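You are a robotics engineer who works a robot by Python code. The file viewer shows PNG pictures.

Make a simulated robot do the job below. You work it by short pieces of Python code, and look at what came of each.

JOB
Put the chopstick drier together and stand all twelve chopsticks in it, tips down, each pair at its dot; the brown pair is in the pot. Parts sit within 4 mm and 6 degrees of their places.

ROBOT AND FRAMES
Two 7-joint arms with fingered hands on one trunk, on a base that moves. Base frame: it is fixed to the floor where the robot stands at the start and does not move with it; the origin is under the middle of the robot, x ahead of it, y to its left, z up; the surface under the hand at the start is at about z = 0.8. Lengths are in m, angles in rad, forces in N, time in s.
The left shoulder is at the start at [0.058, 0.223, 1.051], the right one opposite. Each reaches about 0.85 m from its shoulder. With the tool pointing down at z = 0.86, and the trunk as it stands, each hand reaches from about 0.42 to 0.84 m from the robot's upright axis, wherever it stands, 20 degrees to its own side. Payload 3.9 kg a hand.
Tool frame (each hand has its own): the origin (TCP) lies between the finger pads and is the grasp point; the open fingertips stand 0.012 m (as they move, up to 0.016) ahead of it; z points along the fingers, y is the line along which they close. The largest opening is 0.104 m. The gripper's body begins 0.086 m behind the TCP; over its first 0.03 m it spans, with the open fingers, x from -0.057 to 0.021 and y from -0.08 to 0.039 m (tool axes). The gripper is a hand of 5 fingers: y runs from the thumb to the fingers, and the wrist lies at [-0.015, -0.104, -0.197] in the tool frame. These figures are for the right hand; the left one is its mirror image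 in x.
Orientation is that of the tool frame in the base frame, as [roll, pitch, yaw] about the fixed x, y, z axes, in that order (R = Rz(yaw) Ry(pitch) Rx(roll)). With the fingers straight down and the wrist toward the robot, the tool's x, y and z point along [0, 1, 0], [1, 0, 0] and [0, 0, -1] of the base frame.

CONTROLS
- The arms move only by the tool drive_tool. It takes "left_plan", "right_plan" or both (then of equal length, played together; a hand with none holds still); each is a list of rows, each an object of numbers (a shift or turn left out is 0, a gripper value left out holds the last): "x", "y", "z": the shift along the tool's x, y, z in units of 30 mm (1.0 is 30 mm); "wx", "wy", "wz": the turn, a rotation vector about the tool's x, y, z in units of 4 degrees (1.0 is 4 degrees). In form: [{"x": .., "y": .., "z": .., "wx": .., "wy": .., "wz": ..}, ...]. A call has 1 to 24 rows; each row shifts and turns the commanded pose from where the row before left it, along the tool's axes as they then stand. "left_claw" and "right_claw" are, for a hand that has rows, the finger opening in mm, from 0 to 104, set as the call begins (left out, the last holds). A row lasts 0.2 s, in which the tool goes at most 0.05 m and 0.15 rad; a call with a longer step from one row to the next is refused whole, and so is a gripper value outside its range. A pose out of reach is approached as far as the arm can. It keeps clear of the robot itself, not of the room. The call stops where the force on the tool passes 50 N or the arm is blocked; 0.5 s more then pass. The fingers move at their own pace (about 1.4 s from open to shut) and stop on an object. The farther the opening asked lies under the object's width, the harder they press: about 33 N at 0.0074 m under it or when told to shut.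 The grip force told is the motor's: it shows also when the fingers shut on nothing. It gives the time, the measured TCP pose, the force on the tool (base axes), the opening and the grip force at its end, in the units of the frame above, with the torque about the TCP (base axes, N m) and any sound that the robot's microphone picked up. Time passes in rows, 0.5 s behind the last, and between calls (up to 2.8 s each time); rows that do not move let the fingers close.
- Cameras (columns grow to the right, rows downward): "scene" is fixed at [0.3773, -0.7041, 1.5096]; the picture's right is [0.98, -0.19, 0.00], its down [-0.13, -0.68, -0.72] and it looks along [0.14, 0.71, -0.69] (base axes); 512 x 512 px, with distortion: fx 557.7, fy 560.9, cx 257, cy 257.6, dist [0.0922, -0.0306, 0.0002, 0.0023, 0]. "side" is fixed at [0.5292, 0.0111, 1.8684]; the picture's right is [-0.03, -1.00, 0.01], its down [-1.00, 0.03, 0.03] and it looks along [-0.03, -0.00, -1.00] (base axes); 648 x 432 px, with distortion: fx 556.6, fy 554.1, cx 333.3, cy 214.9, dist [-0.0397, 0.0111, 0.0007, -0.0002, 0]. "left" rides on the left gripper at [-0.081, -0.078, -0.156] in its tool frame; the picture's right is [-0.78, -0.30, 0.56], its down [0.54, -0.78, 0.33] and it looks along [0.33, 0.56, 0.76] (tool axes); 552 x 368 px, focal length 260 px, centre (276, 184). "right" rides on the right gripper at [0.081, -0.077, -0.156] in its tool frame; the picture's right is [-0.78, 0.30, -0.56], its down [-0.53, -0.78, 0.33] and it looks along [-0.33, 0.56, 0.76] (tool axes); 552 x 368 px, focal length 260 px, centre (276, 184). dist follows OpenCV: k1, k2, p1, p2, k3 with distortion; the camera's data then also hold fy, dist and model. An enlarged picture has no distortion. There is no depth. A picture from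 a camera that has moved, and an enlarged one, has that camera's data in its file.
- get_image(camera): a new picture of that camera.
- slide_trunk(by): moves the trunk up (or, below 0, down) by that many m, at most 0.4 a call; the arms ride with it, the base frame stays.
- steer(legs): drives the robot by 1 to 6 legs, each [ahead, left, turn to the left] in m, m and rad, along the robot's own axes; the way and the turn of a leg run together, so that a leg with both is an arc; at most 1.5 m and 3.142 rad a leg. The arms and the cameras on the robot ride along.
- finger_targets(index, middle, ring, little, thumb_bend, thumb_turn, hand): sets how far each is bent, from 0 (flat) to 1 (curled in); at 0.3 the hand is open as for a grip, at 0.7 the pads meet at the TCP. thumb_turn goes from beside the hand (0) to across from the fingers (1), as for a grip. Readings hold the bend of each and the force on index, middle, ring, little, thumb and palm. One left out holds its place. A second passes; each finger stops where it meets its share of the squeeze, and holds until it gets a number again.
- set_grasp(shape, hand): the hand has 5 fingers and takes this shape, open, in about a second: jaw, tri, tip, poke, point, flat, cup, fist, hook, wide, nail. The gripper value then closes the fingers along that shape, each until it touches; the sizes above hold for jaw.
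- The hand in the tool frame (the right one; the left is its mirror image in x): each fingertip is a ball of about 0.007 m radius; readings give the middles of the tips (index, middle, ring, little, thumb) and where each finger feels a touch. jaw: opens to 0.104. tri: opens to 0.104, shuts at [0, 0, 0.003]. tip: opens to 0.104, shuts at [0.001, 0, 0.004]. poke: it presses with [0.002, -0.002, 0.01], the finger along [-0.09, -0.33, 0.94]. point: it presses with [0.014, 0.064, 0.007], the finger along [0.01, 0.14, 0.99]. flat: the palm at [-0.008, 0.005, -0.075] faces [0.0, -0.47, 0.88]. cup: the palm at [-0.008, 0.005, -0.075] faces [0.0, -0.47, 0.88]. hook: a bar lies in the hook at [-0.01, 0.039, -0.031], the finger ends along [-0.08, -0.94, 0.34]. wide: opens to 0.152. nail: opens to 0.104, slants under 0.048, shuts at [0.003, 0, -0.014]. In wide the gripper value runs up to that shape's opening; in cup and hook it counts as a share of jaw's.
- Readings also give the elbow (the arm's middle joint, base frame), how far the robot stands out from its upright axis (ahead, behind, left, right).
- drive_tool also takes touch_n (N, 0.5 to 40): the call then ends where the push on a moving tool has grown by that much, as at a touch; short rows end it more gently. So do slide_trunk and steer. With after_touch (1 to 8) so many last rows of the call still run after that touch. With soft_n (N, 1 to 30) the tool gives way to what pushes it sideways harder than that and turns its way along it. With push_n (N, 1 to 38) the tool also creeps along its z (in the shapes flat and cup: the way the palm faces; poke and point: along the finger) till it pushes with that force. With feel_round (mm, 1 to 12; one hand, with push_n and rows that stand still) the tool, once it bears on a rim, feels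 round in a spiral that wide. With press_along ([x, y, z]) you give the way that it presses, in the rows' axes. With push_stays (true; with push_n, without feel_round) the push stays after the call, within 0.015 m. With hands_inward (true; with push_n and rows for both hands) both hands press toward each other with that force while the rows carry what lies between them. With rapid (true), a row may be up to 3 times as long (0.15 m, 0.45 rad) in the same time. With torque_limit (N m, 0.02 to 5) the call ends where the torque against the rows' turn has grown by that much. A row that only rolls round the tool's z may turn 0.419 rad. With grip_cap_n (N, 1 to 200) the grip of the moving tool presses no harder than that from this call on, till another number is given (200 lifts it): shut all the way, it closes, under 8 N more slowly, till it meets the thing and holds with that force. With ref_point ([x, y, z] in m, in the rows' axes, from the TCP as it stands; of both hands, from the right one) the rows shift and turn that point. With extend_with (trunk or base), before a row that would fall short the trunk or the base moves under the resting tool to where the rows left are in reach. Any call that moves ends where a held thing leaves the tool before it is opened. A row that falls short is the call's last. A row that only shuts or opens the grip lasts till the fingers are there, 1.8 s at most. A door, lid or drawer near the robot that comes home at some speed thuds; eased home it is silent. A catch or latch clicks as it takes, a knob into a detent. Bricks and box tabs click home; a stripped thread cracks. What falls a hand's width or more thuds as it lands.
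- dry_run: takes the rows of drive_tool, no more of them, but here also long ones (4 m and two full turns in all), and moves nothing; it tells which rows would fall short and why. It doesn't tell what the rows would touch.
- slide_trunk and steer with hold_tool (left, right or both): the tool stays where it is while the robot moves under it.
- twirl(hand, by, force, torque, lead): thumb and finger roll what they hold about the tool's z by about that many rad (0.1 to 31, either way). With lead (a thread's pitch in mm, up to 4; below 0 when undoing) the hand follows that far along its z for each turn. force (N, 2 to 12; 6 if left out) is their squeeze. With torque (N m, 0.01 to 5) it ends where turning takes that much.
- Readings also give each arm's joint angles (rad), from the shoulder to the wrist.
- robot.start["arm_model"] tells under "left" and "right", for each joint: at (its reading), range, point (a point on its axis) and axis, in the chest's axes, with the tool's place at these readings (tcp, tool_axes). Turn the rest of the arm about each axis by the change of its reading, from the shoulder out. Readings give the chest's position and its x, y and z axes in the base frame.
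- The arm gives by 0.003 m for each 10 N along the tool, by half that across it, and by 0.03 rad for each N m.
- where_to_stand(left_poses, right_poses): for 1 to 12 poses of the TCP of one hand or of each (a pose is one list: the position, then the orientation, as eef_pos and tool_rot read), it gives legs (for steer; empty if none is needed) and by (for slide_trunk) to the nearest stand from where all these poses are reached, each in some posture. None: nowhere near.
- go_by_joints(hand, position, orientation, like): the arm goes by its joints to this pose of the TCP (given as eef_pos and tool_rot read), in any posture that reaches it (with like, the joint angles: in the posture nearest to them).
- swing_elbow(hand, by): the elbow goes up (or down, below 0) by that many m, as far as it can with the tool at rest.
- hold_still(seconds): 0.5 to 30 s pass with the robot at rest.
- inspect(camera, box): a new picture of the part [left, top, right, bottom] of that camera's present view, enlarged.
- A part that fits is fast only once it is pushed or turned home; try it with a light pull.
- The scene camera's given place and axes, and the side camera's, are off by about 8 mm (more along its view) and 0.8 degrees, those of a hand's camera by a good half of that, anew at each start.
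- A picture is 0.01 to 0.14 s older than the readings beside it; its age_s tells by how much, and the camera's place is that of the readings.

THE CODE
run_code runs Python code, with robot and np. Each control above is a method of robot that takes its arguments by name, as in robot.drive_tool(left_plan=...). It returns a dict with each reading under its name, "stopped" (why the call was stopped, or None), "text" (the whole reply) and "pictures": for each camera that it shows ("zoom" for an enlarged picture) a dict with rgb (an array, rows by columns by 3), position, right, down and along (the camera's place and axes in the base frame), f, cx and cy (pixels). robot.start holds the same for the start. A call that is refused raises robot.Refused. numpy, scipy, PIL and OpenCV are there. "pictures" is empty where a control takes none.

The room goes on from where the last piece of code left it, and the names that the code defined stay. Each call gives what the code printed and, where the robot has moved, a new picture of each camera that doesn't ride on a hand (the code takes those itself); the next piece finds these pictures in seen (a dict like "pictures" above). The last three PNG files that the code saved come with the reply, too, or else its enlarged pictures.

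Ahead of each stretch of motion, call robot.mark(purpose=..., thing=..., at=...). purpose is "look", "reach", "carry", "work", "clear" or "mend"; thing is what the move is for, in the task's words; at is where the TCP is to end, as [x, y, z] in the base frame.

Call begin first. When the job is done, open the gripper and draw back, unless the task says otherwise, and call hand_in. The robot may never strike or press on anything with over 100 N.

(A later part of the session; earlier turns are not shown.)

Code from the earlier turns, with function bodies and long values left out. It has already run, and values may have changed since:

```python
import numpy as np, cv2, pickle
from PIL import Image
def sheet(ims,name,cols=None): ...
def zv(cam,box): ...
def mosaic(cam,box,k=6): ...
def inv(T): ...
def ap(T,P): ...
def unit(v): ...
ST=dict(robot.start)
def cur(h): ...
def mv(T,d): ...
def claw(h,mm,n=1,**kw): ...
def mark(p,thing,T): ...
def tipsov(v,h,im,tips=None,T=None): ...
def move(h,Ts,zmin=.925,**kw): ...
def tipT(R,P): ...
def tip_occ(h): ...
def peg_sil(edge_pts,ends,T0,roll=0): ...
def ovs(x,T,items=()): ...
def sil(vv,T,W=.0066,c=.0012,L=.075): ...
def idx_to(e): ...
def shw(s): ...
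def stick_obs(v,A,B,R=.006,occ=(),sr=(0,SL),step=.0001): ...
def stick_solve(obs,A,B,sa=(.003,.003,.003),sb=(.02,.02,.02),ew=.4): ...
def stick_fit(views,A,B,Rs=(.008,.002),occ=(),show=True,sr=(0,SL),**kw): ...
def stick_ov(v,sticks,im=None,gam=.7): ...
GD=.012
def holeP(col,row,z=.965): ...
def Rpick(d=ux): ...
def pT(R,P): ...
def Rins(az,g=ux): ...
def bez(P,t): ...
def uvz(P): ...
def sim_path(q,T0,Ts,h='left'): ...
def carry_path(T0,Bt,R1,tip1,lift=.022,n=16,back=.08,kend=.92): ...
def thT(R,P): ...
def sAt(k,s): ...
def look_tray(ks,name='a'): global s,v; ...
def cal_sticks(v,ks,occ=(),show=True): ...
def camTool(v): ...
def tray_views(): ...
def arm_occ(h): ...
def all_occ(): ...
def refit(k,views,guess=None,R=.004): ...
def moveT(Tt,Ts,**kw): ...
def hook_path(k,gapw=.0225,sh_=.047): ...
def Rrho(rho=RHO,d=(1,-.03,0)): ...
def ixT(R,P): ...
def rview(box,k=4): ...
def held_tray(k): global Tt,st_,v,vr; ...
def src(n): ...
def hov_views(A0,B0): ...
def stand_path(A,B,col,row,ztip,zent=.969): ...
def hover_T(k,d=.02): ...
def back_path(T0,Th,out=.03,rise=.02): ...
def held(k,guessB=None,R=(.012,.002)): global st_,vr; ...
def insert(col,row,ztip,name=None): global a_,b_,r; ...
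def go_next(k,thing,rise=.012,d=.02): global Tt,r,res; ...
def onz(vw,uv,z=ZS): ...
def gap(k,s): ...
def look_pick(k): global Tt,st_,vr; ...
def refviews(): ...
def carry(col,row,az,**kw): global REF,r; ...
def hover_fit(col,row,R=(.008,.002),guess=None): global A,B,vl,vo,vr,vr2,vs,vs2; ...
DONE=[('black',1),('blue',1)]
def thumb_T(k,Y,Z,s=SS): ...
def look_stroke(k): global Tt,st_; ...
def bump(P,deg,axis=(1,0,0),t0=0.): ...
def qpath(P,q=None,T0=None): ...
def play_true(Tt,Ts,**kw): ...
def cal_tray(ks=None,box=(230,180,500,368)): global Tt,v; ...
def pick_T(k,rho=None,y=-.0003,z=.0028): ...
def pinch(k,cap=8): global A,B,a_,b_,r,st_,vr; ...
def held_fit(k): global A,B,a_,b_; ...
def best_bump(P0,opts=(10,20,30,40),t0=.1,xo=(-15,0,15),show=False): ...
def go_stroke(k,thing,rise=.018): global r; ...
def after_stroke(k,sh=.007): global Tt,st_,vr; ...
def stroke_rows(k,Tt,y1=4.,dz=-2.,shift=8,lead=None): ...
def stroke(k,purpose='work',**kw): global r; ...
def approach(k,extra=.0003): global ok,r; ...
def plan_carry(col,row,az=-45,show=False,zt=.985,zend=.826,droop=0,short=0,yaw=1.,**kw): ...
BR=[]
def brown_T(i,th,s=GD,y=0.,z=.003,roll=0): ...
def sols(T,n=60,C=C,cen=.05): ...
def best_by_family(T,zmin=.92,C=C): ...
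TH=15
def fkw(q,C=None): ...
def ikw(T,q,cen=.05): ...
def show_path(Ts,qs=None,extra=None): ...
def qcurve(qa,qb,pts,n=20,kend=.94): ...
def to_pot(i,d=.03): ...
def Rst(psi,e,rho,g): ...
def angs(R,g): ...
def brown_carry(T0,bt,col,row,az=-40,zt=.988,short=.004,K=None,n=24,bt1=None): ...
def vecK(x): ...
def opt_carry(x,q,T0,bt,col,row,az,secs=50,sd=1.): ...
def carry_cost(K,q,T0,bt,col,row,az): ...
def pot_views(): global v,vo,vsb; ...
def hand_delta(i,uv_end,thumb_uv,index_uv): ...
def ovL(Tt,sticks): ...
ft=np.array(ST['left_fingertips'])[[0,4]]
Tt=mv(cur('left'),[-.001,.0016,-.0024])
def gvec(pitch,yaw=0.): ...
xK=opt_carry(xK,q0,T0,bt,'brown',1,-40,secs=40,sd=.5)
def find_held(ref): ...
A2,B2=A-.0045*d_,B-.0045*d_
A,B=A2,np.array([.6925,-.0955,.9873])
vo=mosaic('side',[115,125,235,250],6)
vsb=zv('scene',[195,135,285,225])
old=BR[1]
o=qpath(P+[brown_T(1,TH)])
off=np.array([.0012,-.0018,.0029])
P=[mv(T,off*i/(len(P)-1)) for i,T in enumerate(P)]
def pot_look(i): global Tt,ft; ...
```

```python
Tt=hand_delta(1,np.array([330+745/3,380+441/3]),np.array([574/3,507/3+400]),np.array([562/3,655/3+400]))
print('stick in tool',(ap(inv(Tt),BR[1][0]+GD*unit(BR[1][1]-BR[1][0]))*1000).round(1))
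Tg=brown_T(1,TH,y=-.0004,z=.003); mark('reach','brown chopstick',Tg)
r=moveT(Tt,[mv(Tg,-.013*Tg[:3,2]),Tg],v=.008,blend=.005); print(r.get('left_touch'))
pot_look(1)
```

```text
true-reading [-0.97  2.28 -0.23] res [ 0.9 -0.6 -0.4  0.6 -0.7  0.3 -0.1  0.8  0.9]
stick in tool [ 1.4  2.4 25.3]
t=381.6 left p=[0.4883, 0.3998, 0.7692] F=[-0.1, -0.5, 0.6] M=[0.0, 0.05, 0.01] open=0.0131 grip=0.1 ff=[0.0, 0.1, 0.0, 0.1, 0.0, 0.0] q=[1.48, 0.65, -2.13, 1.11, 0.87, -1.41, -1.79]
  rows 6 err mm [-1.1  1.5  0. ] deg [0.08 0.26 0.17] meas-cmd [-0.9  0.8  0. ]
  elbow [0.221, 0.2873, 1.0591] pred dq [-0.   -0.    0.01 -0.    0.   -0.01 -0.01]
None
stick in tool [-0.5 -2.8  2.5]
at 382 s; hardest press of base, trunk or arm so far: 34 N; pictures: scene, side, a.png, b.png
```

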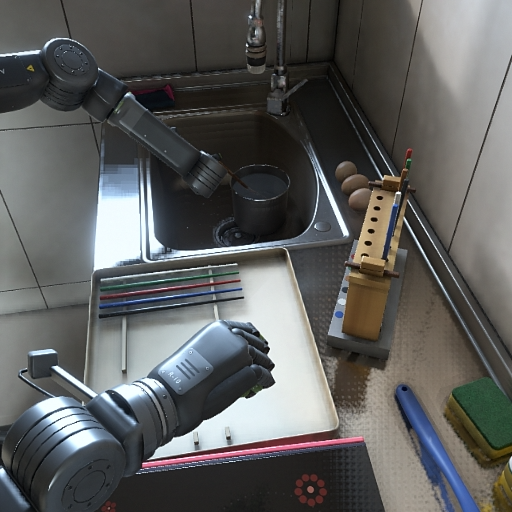

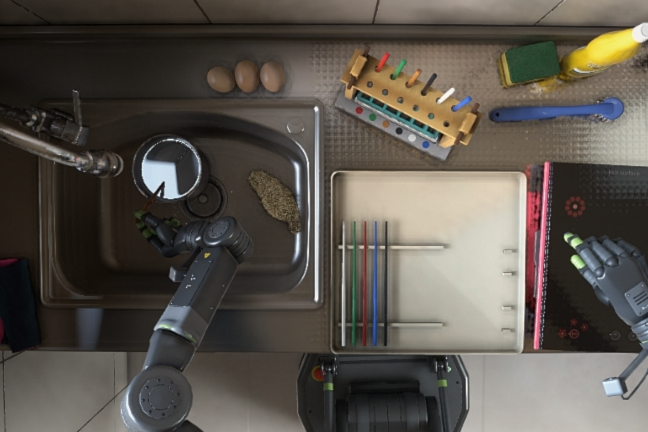

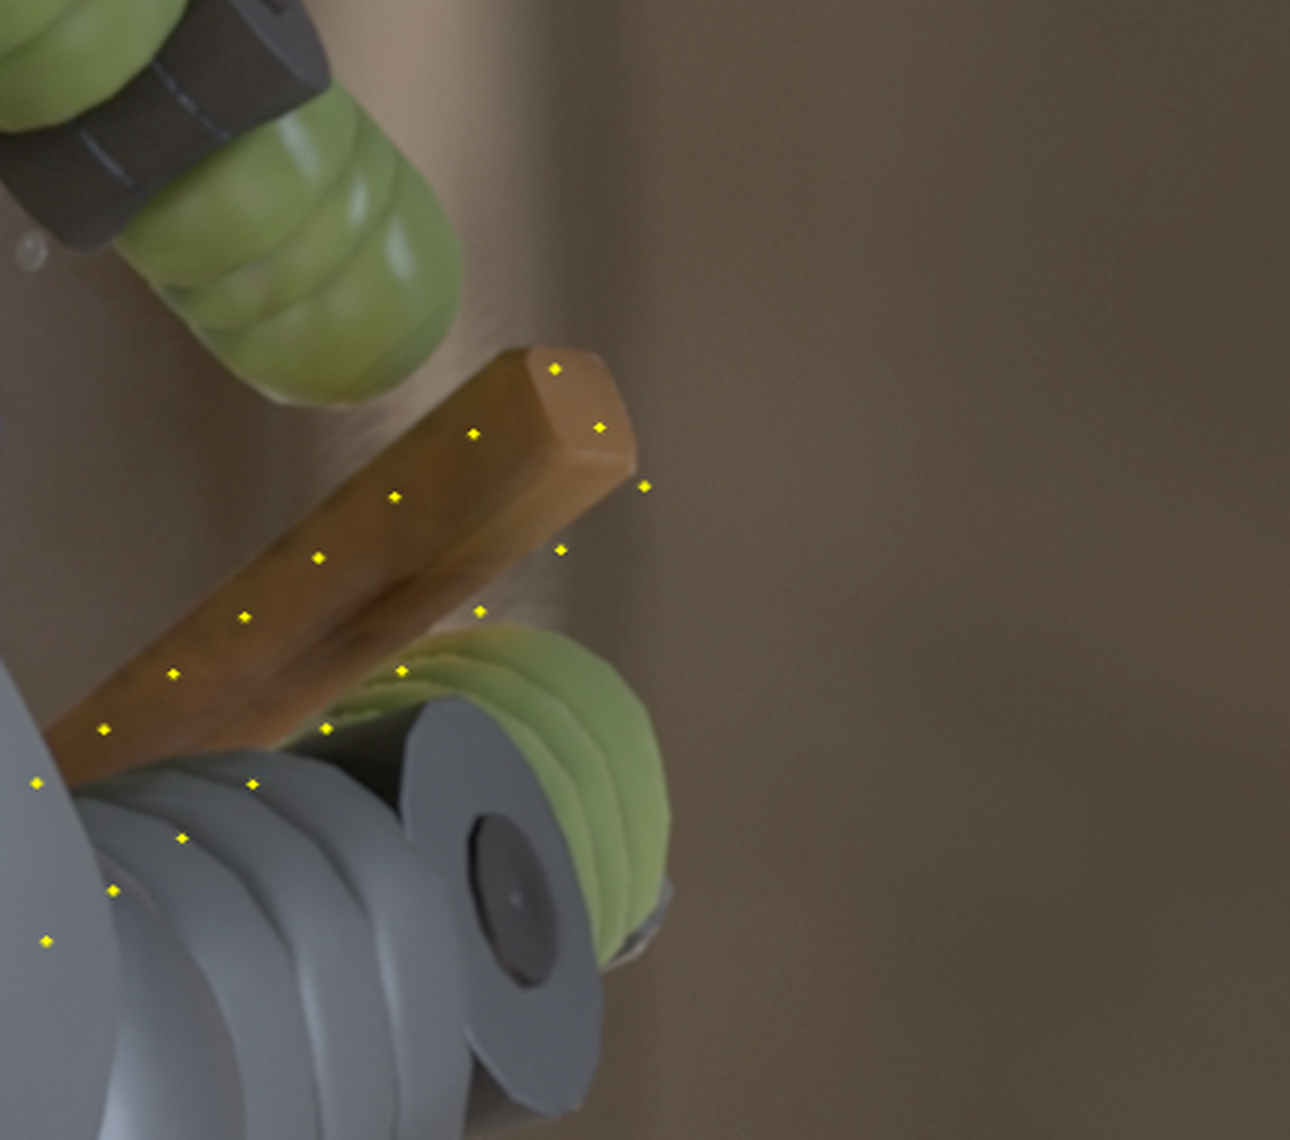

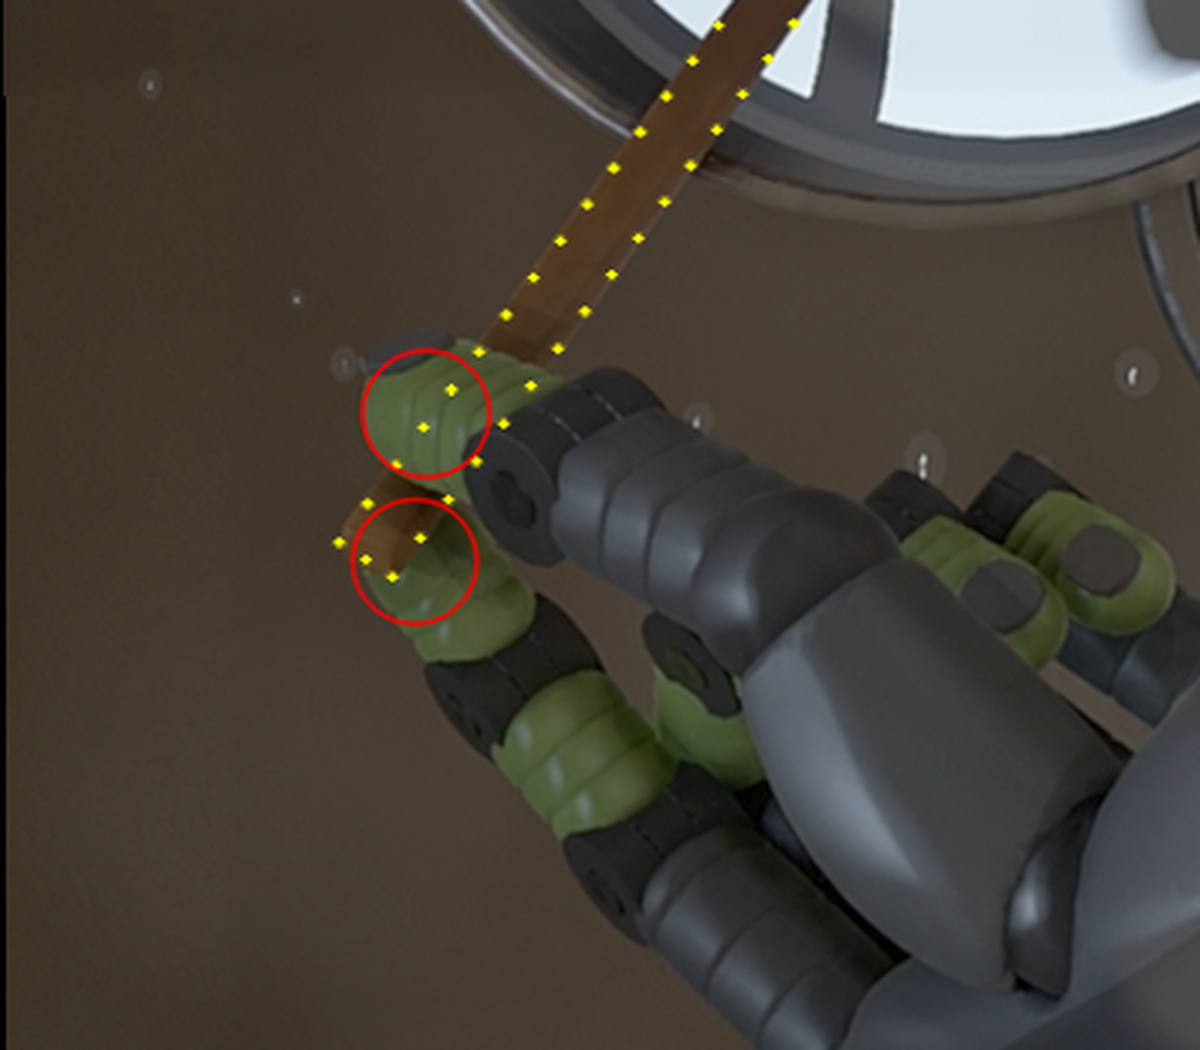

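```python
Tt=hand_delta(1,np.array([330+583/3,380+405/3]),np.array([428/3,410/3+400]),np.array([419/3,565/3+400]))
p=ap(inv(Tt),BR[1][0]+GD*unit(BR[1][1]-BR[1][0]))*1000; print('stick in tool',p.round(1))
assert 1<p[2]<4.5 and abs(p[1])<2.2
r=claw('left',0,grip_cap_n=8); print(ST['left_fingertips'][0],ST['left_fingertips'][4],r.get('left_touch'))
pot_look(1)
pp=np.array([0,0,.003]); a_,b_=pp-.012*gvec(15),pp+.228*gvec(15); bt=pp+.228*gvec(18,1.)
q0=np.array(ST['left_joint angles']); T0=cur('left')
xK2=opt_carry(xK.copy(),q0,T0,bt,'brown',-1,-40,secs=30,sd=.5)
Pc=brown_carry(T0,bt,'brown',-1,K=vecK(xK2),short=.006); Tend=mv(Pc[-1],[0,0,-.145]); o=qpath(Pc+[Tend])
for T,q in list(zip(Pc+[Tend],o))[::2]:
    tp=ap(T,bt); t2=ap(T,b_); print(T[:3,3].round(3),'tip',tp.round(3),uvz(tp)[0,:2].round(3),np.hypot(*(t2[:2]-[.589,.355])).round(3),q[:8].round(2))
```

```text
true-reading [-0.81  0.58 -0.48] res [ 0.3  0.1 -0.   0.4 -0.4 -0.5 -0.  -0.   0.8]
stick in tool [ 0.3 -1.1  3.7]
t=383.0 left p=[0.4883, 0.3996, 0.7693] F=[-0.3, -0.4, 0.4] M=[0.03, -0.01, 0.0] open=0.0017 grip=8.2 ff=[7.5, 0.0, 0.1, 0.0, 7.7, 0.0] q=[1.48, 0.65, -2.13, 1.11, 0.87, -1.41, -1.79]
[-0.0017, 0.0077, 0.0039] [0.0007, -0.0089, 0.0031] [[-0.0012, 0.0029, 0.0041], None, None, None, [0.0001, -0.0043, 0.0039]]
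stick in tool [-0.5 -2.7  2.7]
51 (np.float64(4.137298491714793), (np.float64(0.39), np.float64(-1.05), np.float64(11.16), np.float64(4.49), np.float64(0.159), np.float64(1.042), array([ 1.4 ,  0.26, -1.12,  1.31,  0.14, -1.05,  2.45]))) [  21.    0.   37.   64.  -27.  -14.  455.   80.  899.  515. -141. 1065.   91.]
[0.478 0.403 0.784] tip [0.636 0.347 0.627] [-0.386 -0.265] 0.049 [ 1.52  0.71 -2.14  1.21  0.85 -1.44 -1.77  0.43]
[0.458 0.404 0.825] tip [0.623 0.345 0.678] [-0.378 -0.274] 0.039 [ 1.63  0.83 -2.14  1.42  0.83 -1.52 -1.72  0.42]
[0.439 0.392 0.882] tip [0.626 0.324 0.769] [-0.362 -0.262] 0.055 [ 1.76  0.98 -2.07  1.66  0.85 -1.57 -1.63  0.44]
[0.44  0.328 0.89 ] tip [0.653 0.279 0.821] [-0.334 -0.217] 0.107 [ 1.76  0.92 -1.92  1.66  1.05 -1.6  -1.37  0.4 ]
[0.447 0.19  0.894] tip [0.674 0.212 0.872] [-0.285 -0.167] 0.173 [ 1.71  0.73 -1.71  1.6   1.3  -1.59 -0.83  0.39]
[0.456 0.071 0.901] tip [0.666 0.161 0.898] [-0.237 -0.149] 0.212 [ 1.67  0.61 -1.58  1.6   1.33 -1.46 -0.34  0.48]
[ 0.47  -0.027  0.939] tip [0.65  0.112 0.917] [-0.187 -0.14 ] 0.25 [ 1.66  0.5  -1.45  1.56  1.34 -1.35  0.04  0.6 ]
[ 0.491 -0.11   1.004] tip [0.627 0.063 0.941] [-0.132 -0.136] 0.29 [ 1.69  0.41 -1.35  1.53  1.25 -1.25  0.48  0.71]
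[ 0.518 -0.141  1.071] tip [0.602 0.041 0.96 ] [-0.101 -0.148] 0.307 [ 1.71  0.38 -1.27  1.55  1.05 -1.19  0.96  0.78]
[ 0.571 -0.135  1.155] tip [0.592 0.    0.971] [-0.061 -0.137] 0.346 [ 1.71  0.35 -1.15  1.47  0.83 -1.19  1.5   0.75]
[ 0.625 -0.123  1.211] tip [ 0.626 -0.07   0.988] [-0.015 -0.074] 0.419 [ 1.69  0.26 -1.07  1.33  0.56 -1.18  1.96  0.66]
[ 0.658 -0.106  1.216] tip [ 0.66  -0.096  0.987] [-0.008 -0.032] 0.45 [ 1.66  0.22 -1.04  1.24  0.42 -1.15  2.18  0.62]
[ 0.67  -0.095  1.072] tip [ 0.672 -0.096  0.843] [-0.014 -0.021] 0.452 [ 1.4   0.27 -1.12  1.32  0.14 -1.06  2.45  0.55]
at 383 s; hardest press of base, trunk or arm so far: 34 N; pictures: scene, side, a.png, b.png
```

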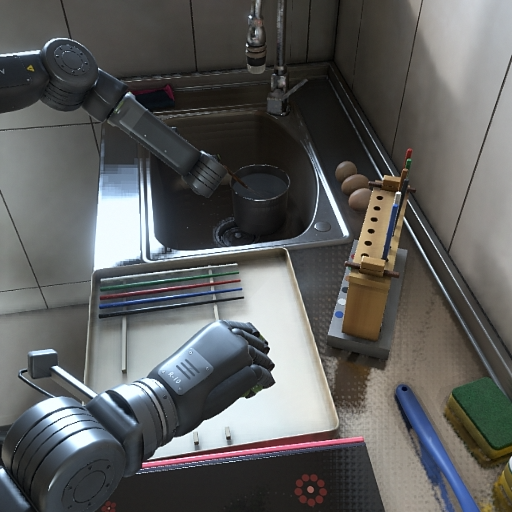

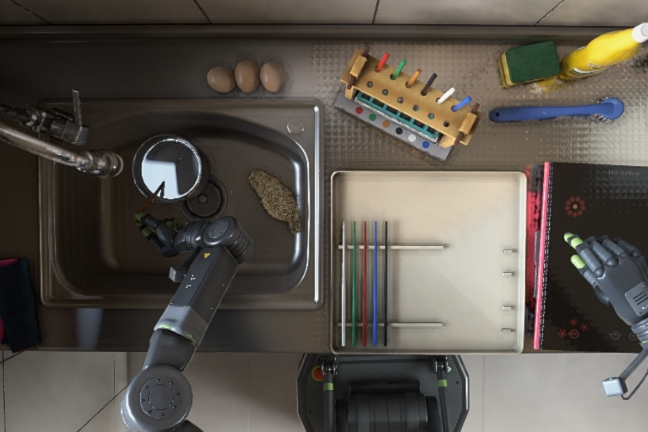

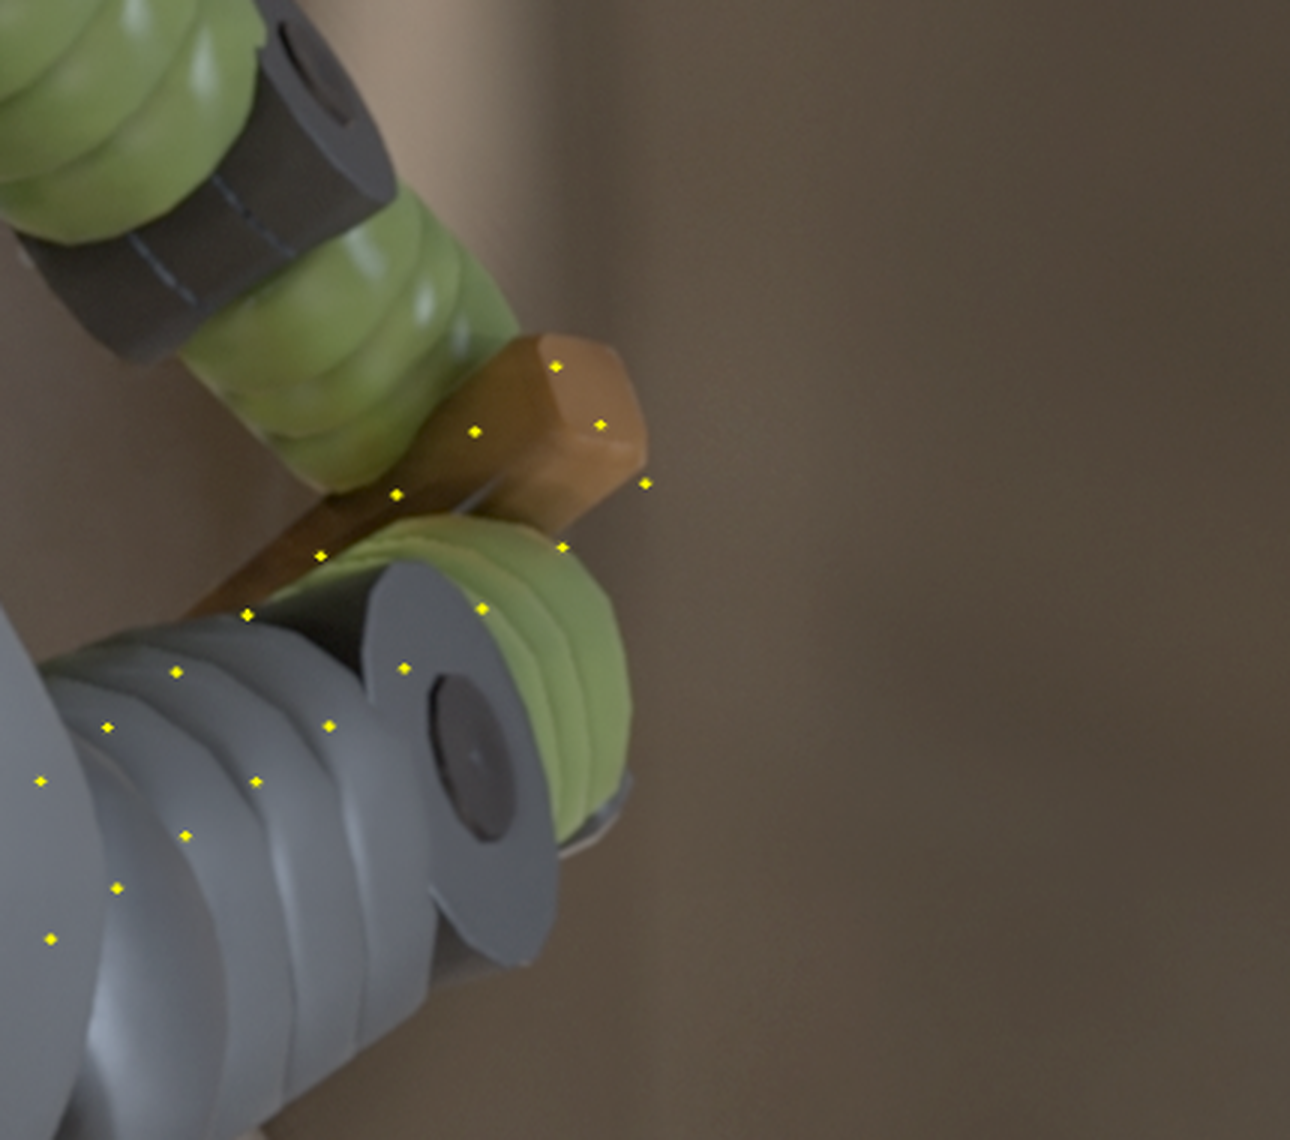

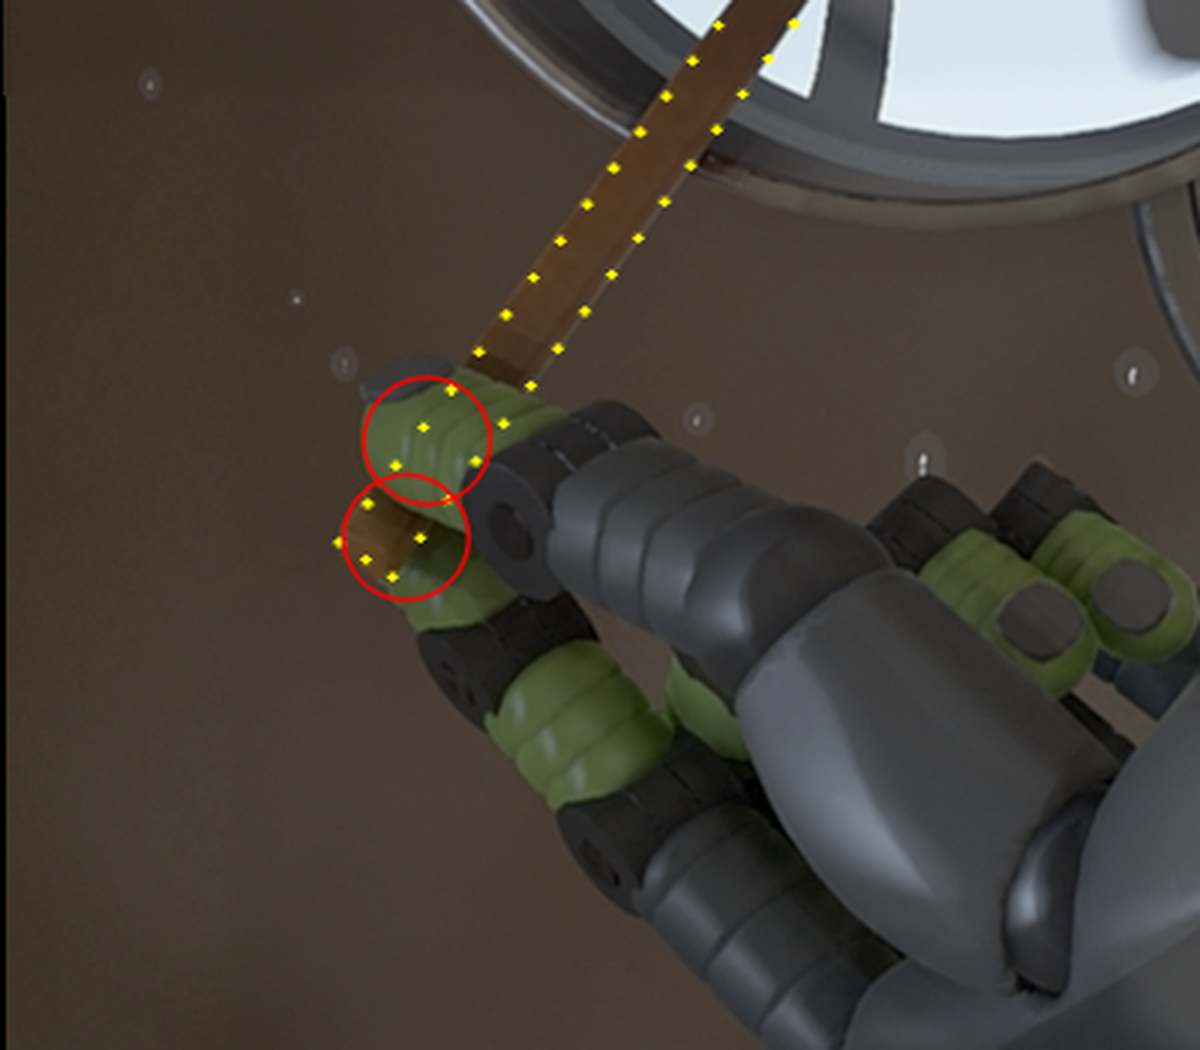

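```python
REF=refviews(); mark('carry','brown chopstick',Pc[-1])
r=move('left',Pc,blend=.02)
hover_fit('brown',-1,R=(.005,.002),guess=find_held(REF))
Ti=inv(cur('left')); a2,b2=ap(Ti,A),ap(Ti,B); g=unit(b2-a2); print('in hand',(a2*1000).round(1),(b2*1000).round(1),np.degrees(np.arctan(g[1:]/g[0])).round(1))
```

```text
t=391.6 left p=[0.6693, -0.0958, 1.2142] F=[0.3, -0.4, -0.3] M=[-0.02, -0.05, -0.04] open=0.0001 grip=8.2 ff=[7.4, 0.0, 0.1, 0.0, 7.4, 0.0] q=[1.66, 0.2, -1.02, 1.2, 0.37, -1.17, 2.24]
  rows 38 err mm [-0.6 -1.2 -2.7] deg [0.15 0.26 0.02] meas-cmd [-0.6 -1.2 -2.7]
  elbow [0.2791, 0.1556, 1.1238] pred dq [ 0.    0.    0.01  0.01 -0.   -0.01 -0.01]
found pitch,yaw [40.3 17.4  0. ]
stick A [ 0.673  -0.0991  1.226 ] B [ 0.6636 -0.0985  0.9862] [('scene', 0.95, '', (147, 237)), ('scene', 0.88, '', (26, 218)), ('right', 0.98, 'B', (188, 237)), ('right', 0.77, 'B', (44, 237))] res [-0.   0.   0.   0.   0.3 -0.   0.  -0.1 -0.1 -0.  -0. ]
stick A [ 0.674  -0.0982  1.2261] B [ 0.6636 -0.0986  0.9863] [('scene', 0.95, '', (147, 237)), ('scene', 0.89, '', (26, 219)), ('right', 0.98, 'B', (188, 237)), ('right', 0.77, 'B', (44, 237)), ('side', 0.76, 'A', (2, 126))] res [-0.1  0.1  0.5 -0.4  0.3  0.   0.  -0.3 -0.   0.   0.2 -0.1 -0.2  0. ]
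tip uvz [[ -7.9 -27.1 986.2]] [[ -7.8 -27.  986.3]] top [[ -13.2  -18.1 1226.1]] hole [[-13.8 -14.7 965. ]] rcal [ 0.2  0.2 -0.1 -0.   0.1  0.8]
in hand [-12.9   1.    1.2] [217.3  -1.8  69.1] [-0.7 16.5]
at 392 s; hardest press of base, trunk or arm so far: 34 N; pictures: scene, side, a.png
```

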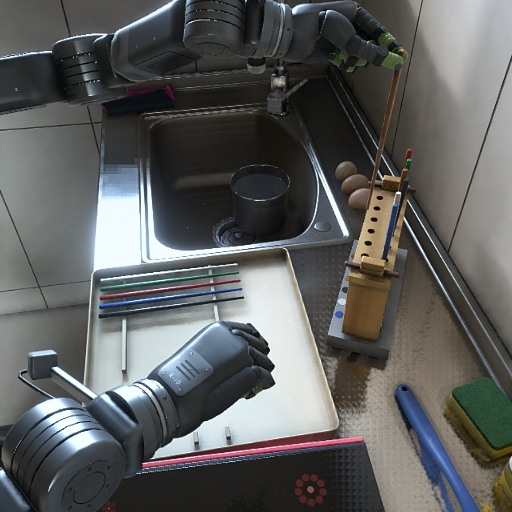

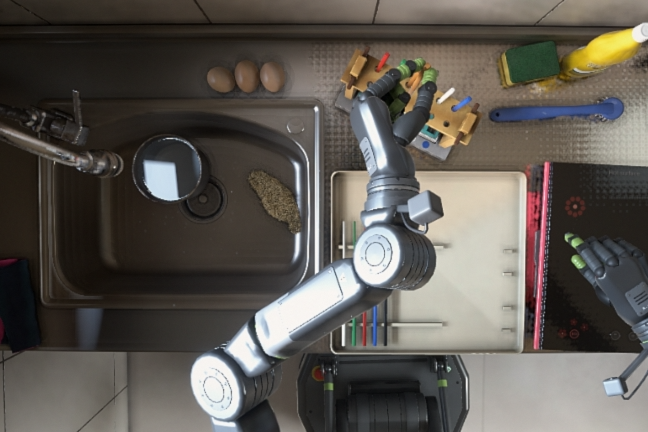

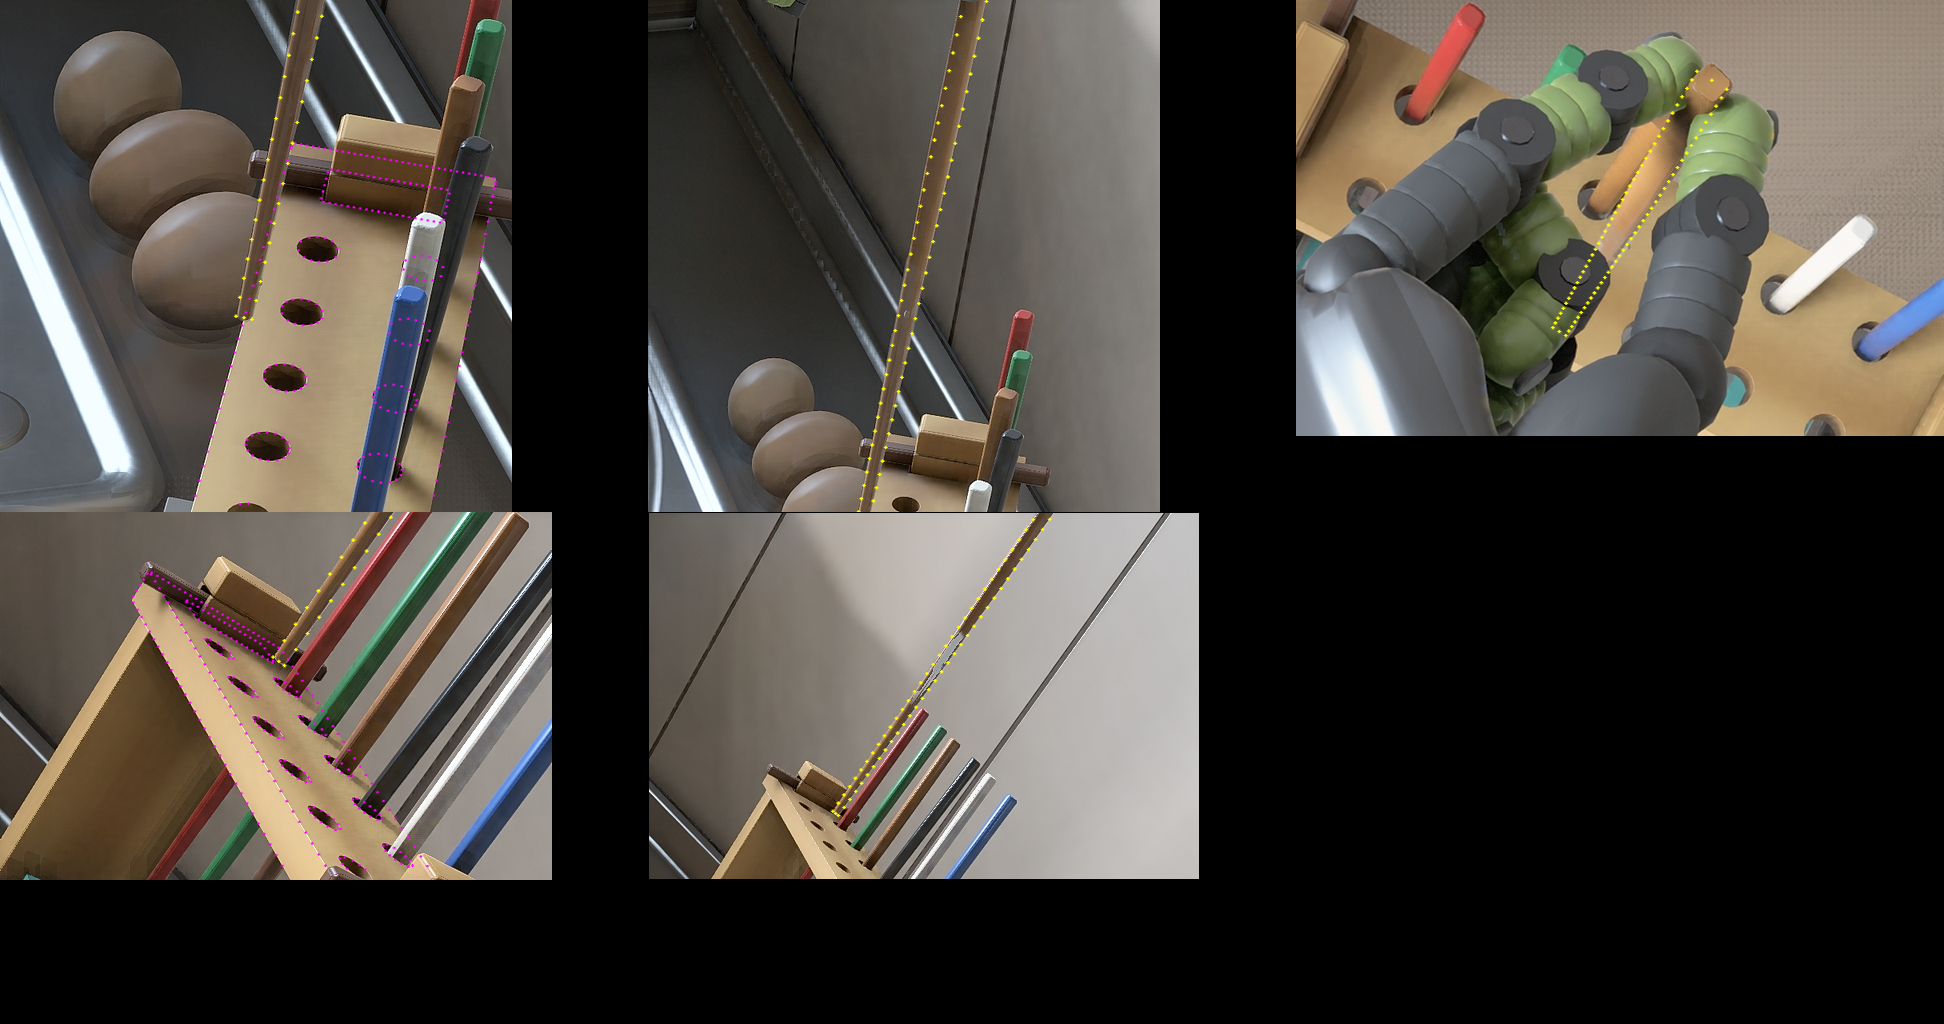

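```python
insert('brown',-1,.828)
```

```text
turn deg 3.6 shift mm [13.7 -0.6]
(np.float64(0.49), np.float64(1.023), np.float64(0.001))
t=398.4 left p=[0.6724, -0.0962, 1.0576] F=[0.8, -0.2, 0.6] M=[0.02, -0.01, 0.02] open=0.0027 grip=7.7 ff=[8.0, 0.1, 0.1, 0.0, 8.2, 0.0] q=[1.35, 0.28, -1.13, 1.32, 0.04, -1.0, 2.52]
  rows 16 err mm [ 1.  -0.1  1.8] deg [-0.07 -0.24 -0.2 ] meas-cmd [-0.3 -0.9 -1. ]
  elbow [0.262, 0.1747, 1.0245] pred dq [ 0.    0.   -0.01 -0.01  0.01  0.02  0.01]
[[-14.1, -16.0, 1069.8], [-14.6, -10.0, 829.8]]
at 398 s; hardest press of base, trunk or arm so far: 34 N; pictures: scene, side, a.png
```

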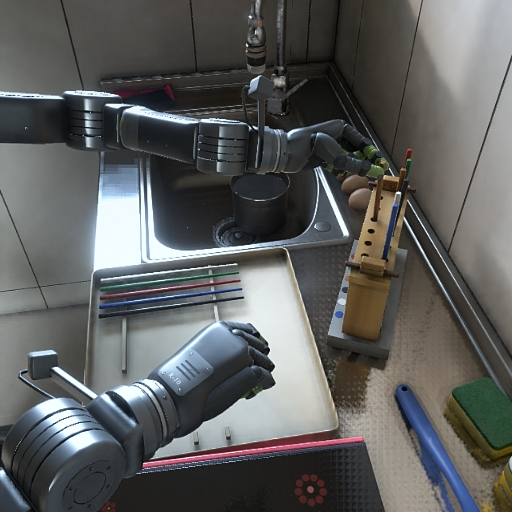

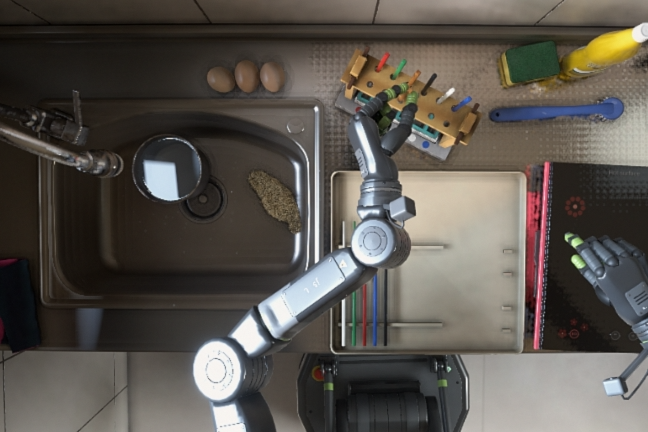

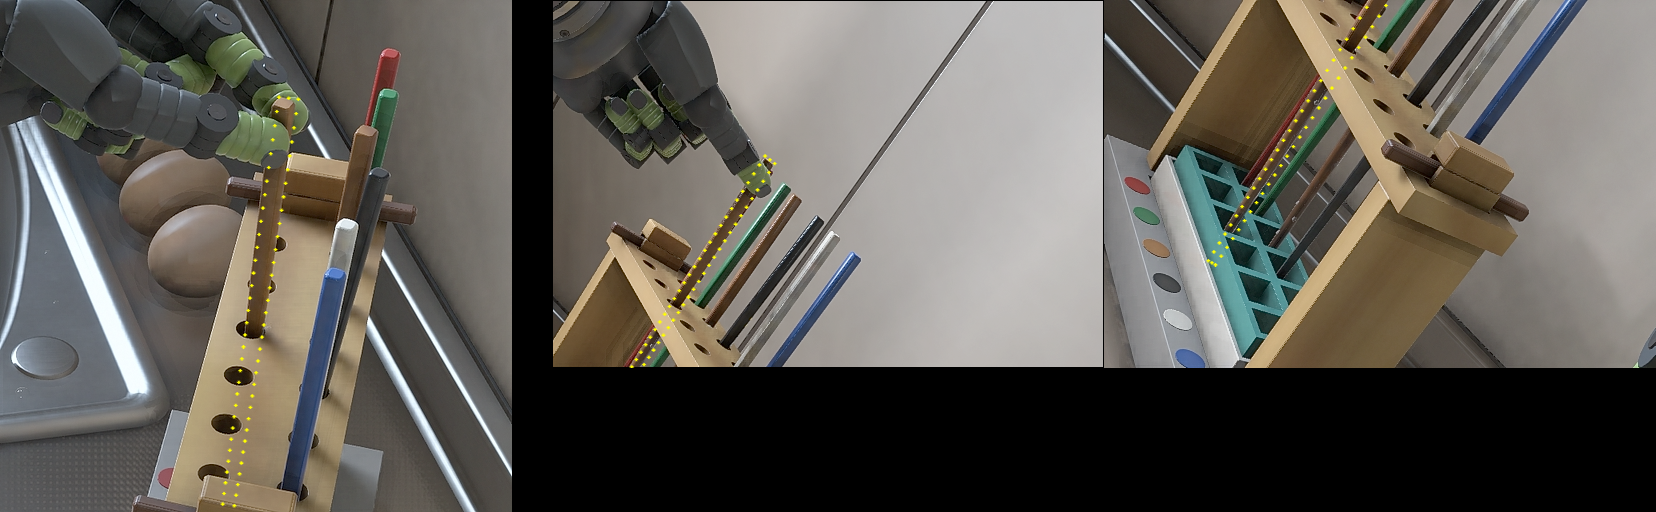

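```python
DONE.append(('brown',-1))
go_stroke(4,'brown chopstick',rise=.008)
```

```text
bump 20 15 margin 0.47 elbow 1.027 q5 -0.74 [ 1.66  0.52 -1.74  1.97  1.56 -1.09 -0.16]
t=399.8 left p=[0.6719, -0.0958, 1.0565] F=[0.4, 0.3, 0.7] M=[0.03, 0.0, 0.02] open=0.0112 grip=0.1 ff=[0.1, 0.0, 0.0, 0.0, 0.0, 0.1] q=[1.35, 0.28, -1.13, 1.33, 0.04, -1.0, 2.52]
t=405.9 left p=[0.2885, -0.0849, 0.8415] F=[-0.2, 0.4, -0.2] M=[-0.01, 0.0, 0.01] open=0.0116 grip=0.2 ff=[0.0, 0.0, 0.0, 0.1, 0.0, 0.1] q=[1.66, 0.52, -1.75, 1.97, 1.56, -1.08, -0.16]
  rows 26 err mm [ 0.   0.1 -0.8] deg [ 0.08 -0.   -0.15] meas-cmd [ 0.   0.1 -0.8]
  elbow [0.2515, 0.2475, 1.1132] pred dq [ 0.   -0.01 -0.01 -0.01 -0.    0.01 -0.  ]
cal [ 0.9  1.3  0.7  2.3 -1.3 -0.7] [1.1, 1.05, 1.08, 1.08, 0.96] [ 0.1  0.1 -0.1  0.  -0.2  0.1 -0.  -0.2  0.1  0.   0.   0.   0.2 -0.   0.1]
true-reading mm [-1.39  0.57 -2.26]
cal [ 0.8  1.3  0.6  2.3 -1.3 -0.7] [1.1, 1.05, 1.07, 1.07, 0.97] [ 0.1  0.1 -0.1  0.  -0.1  0.1 -0.  -0.2  0.1  0.   0.   0.1  0.2 -0.   0.1]
true-reading mm [-1.39  0.58 -2.27]
thumb off target [-1.3 -0.3 15.3] [[-1.1, 12.4, 4.1000000000000005], [0.4, -13.6, 3.4]]
at 406 s; hardest press of base, trunk or arm so far: 34 N; pictures: scene, side, a.png, b.png
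```

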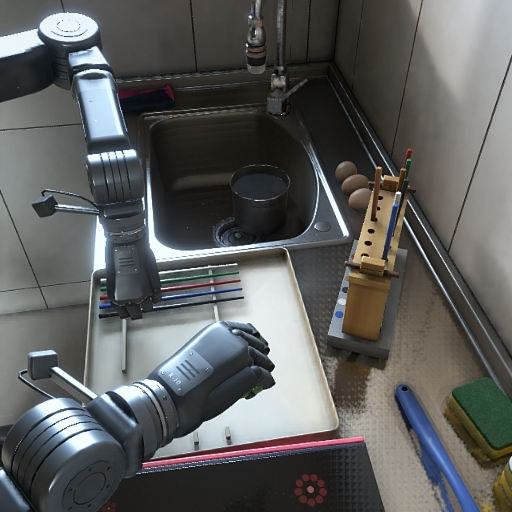

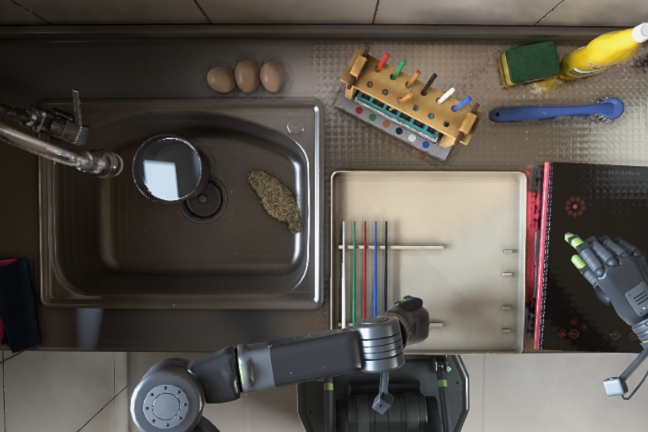

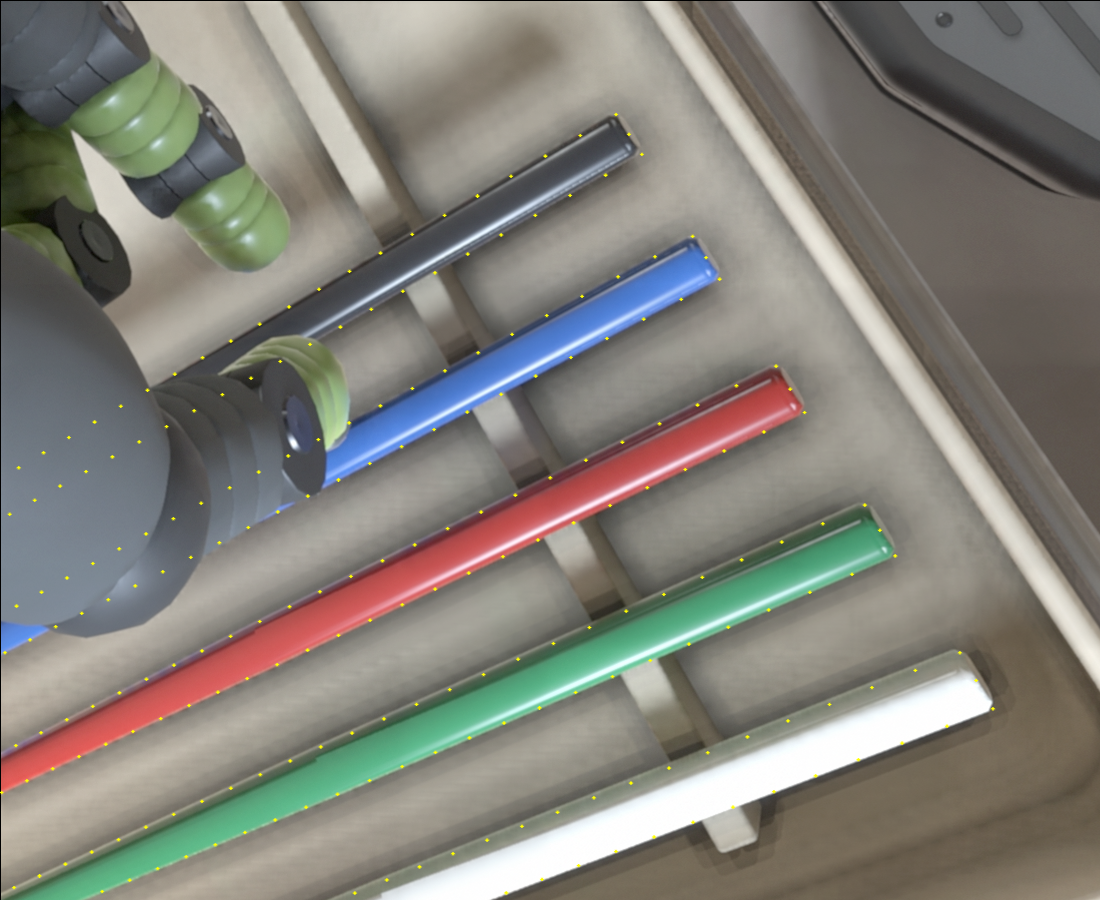

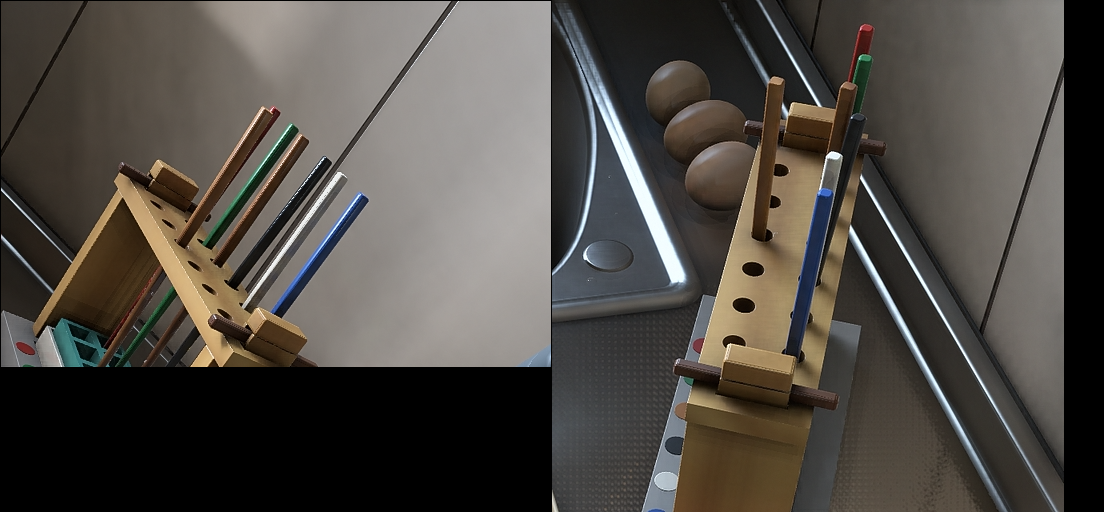

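```python
stroke(4,y1=3.,dz=-1.8,shift=10)
```

```text
t=409.4 left p=[0.2455, -0.0949, 0.8361] F=[-0.4, 0.2, 1.4] M=[0.01, 0.0, -0.01] open=0.0117 grip=0.1 ff=[0.0, 0.1, 0.1, 0.0, 0.0, 0.1] q=[1.67, 0.5, -1.77, 2.1, 1.47, -1.07, 0.01]
cal [ 0.1  0.2  0.5 -0.2 -0.5 -1.3] [0.55, 0.93, 1.06, 1.07] [ 0.8  0.8 -0.1  0.   0.   0.1  0.1 -0.  -0.6 -0.2 -0.2  0.1]
true-reading mm [ 0.39  0.29 -1.32]
cal [ 0.2  0.2  0.7 -0.2 -0.5 -1.3] [0.58, 0.92, 1.07, 1.07] [ 0.8  0.8 -0.   0.1 -0.   0.1  0.1  0.  -0.7 -0.2 -0.2  0.1]
true-reading mm [ 0.4   0.29 -1.34]
stick A [ 0.2332 -0.0915  0.817 ] B [ 0.4731 -0.0842  0.8174] [('side', 0.91, 'B', (47, 237)), ('right', 1.05, 'B', (186, 237)), ('left', 1.07, 'A', (2, 21))] res [-0.   0.1 -0.  -0.3 -0.   0.   0.1  0.1 -0.   0. ]
moved mm [ -0.4 -13.4   0.6] [-0.5  1.2  0.2] gap 25.9 stick in tool [-0.8  2.2 17.9]
end err [ 0.8 -0.4  1.4]
at 409 s; hardest press of base, trunk or arm so far: 34 N; pictures: scene, side, a.png
```

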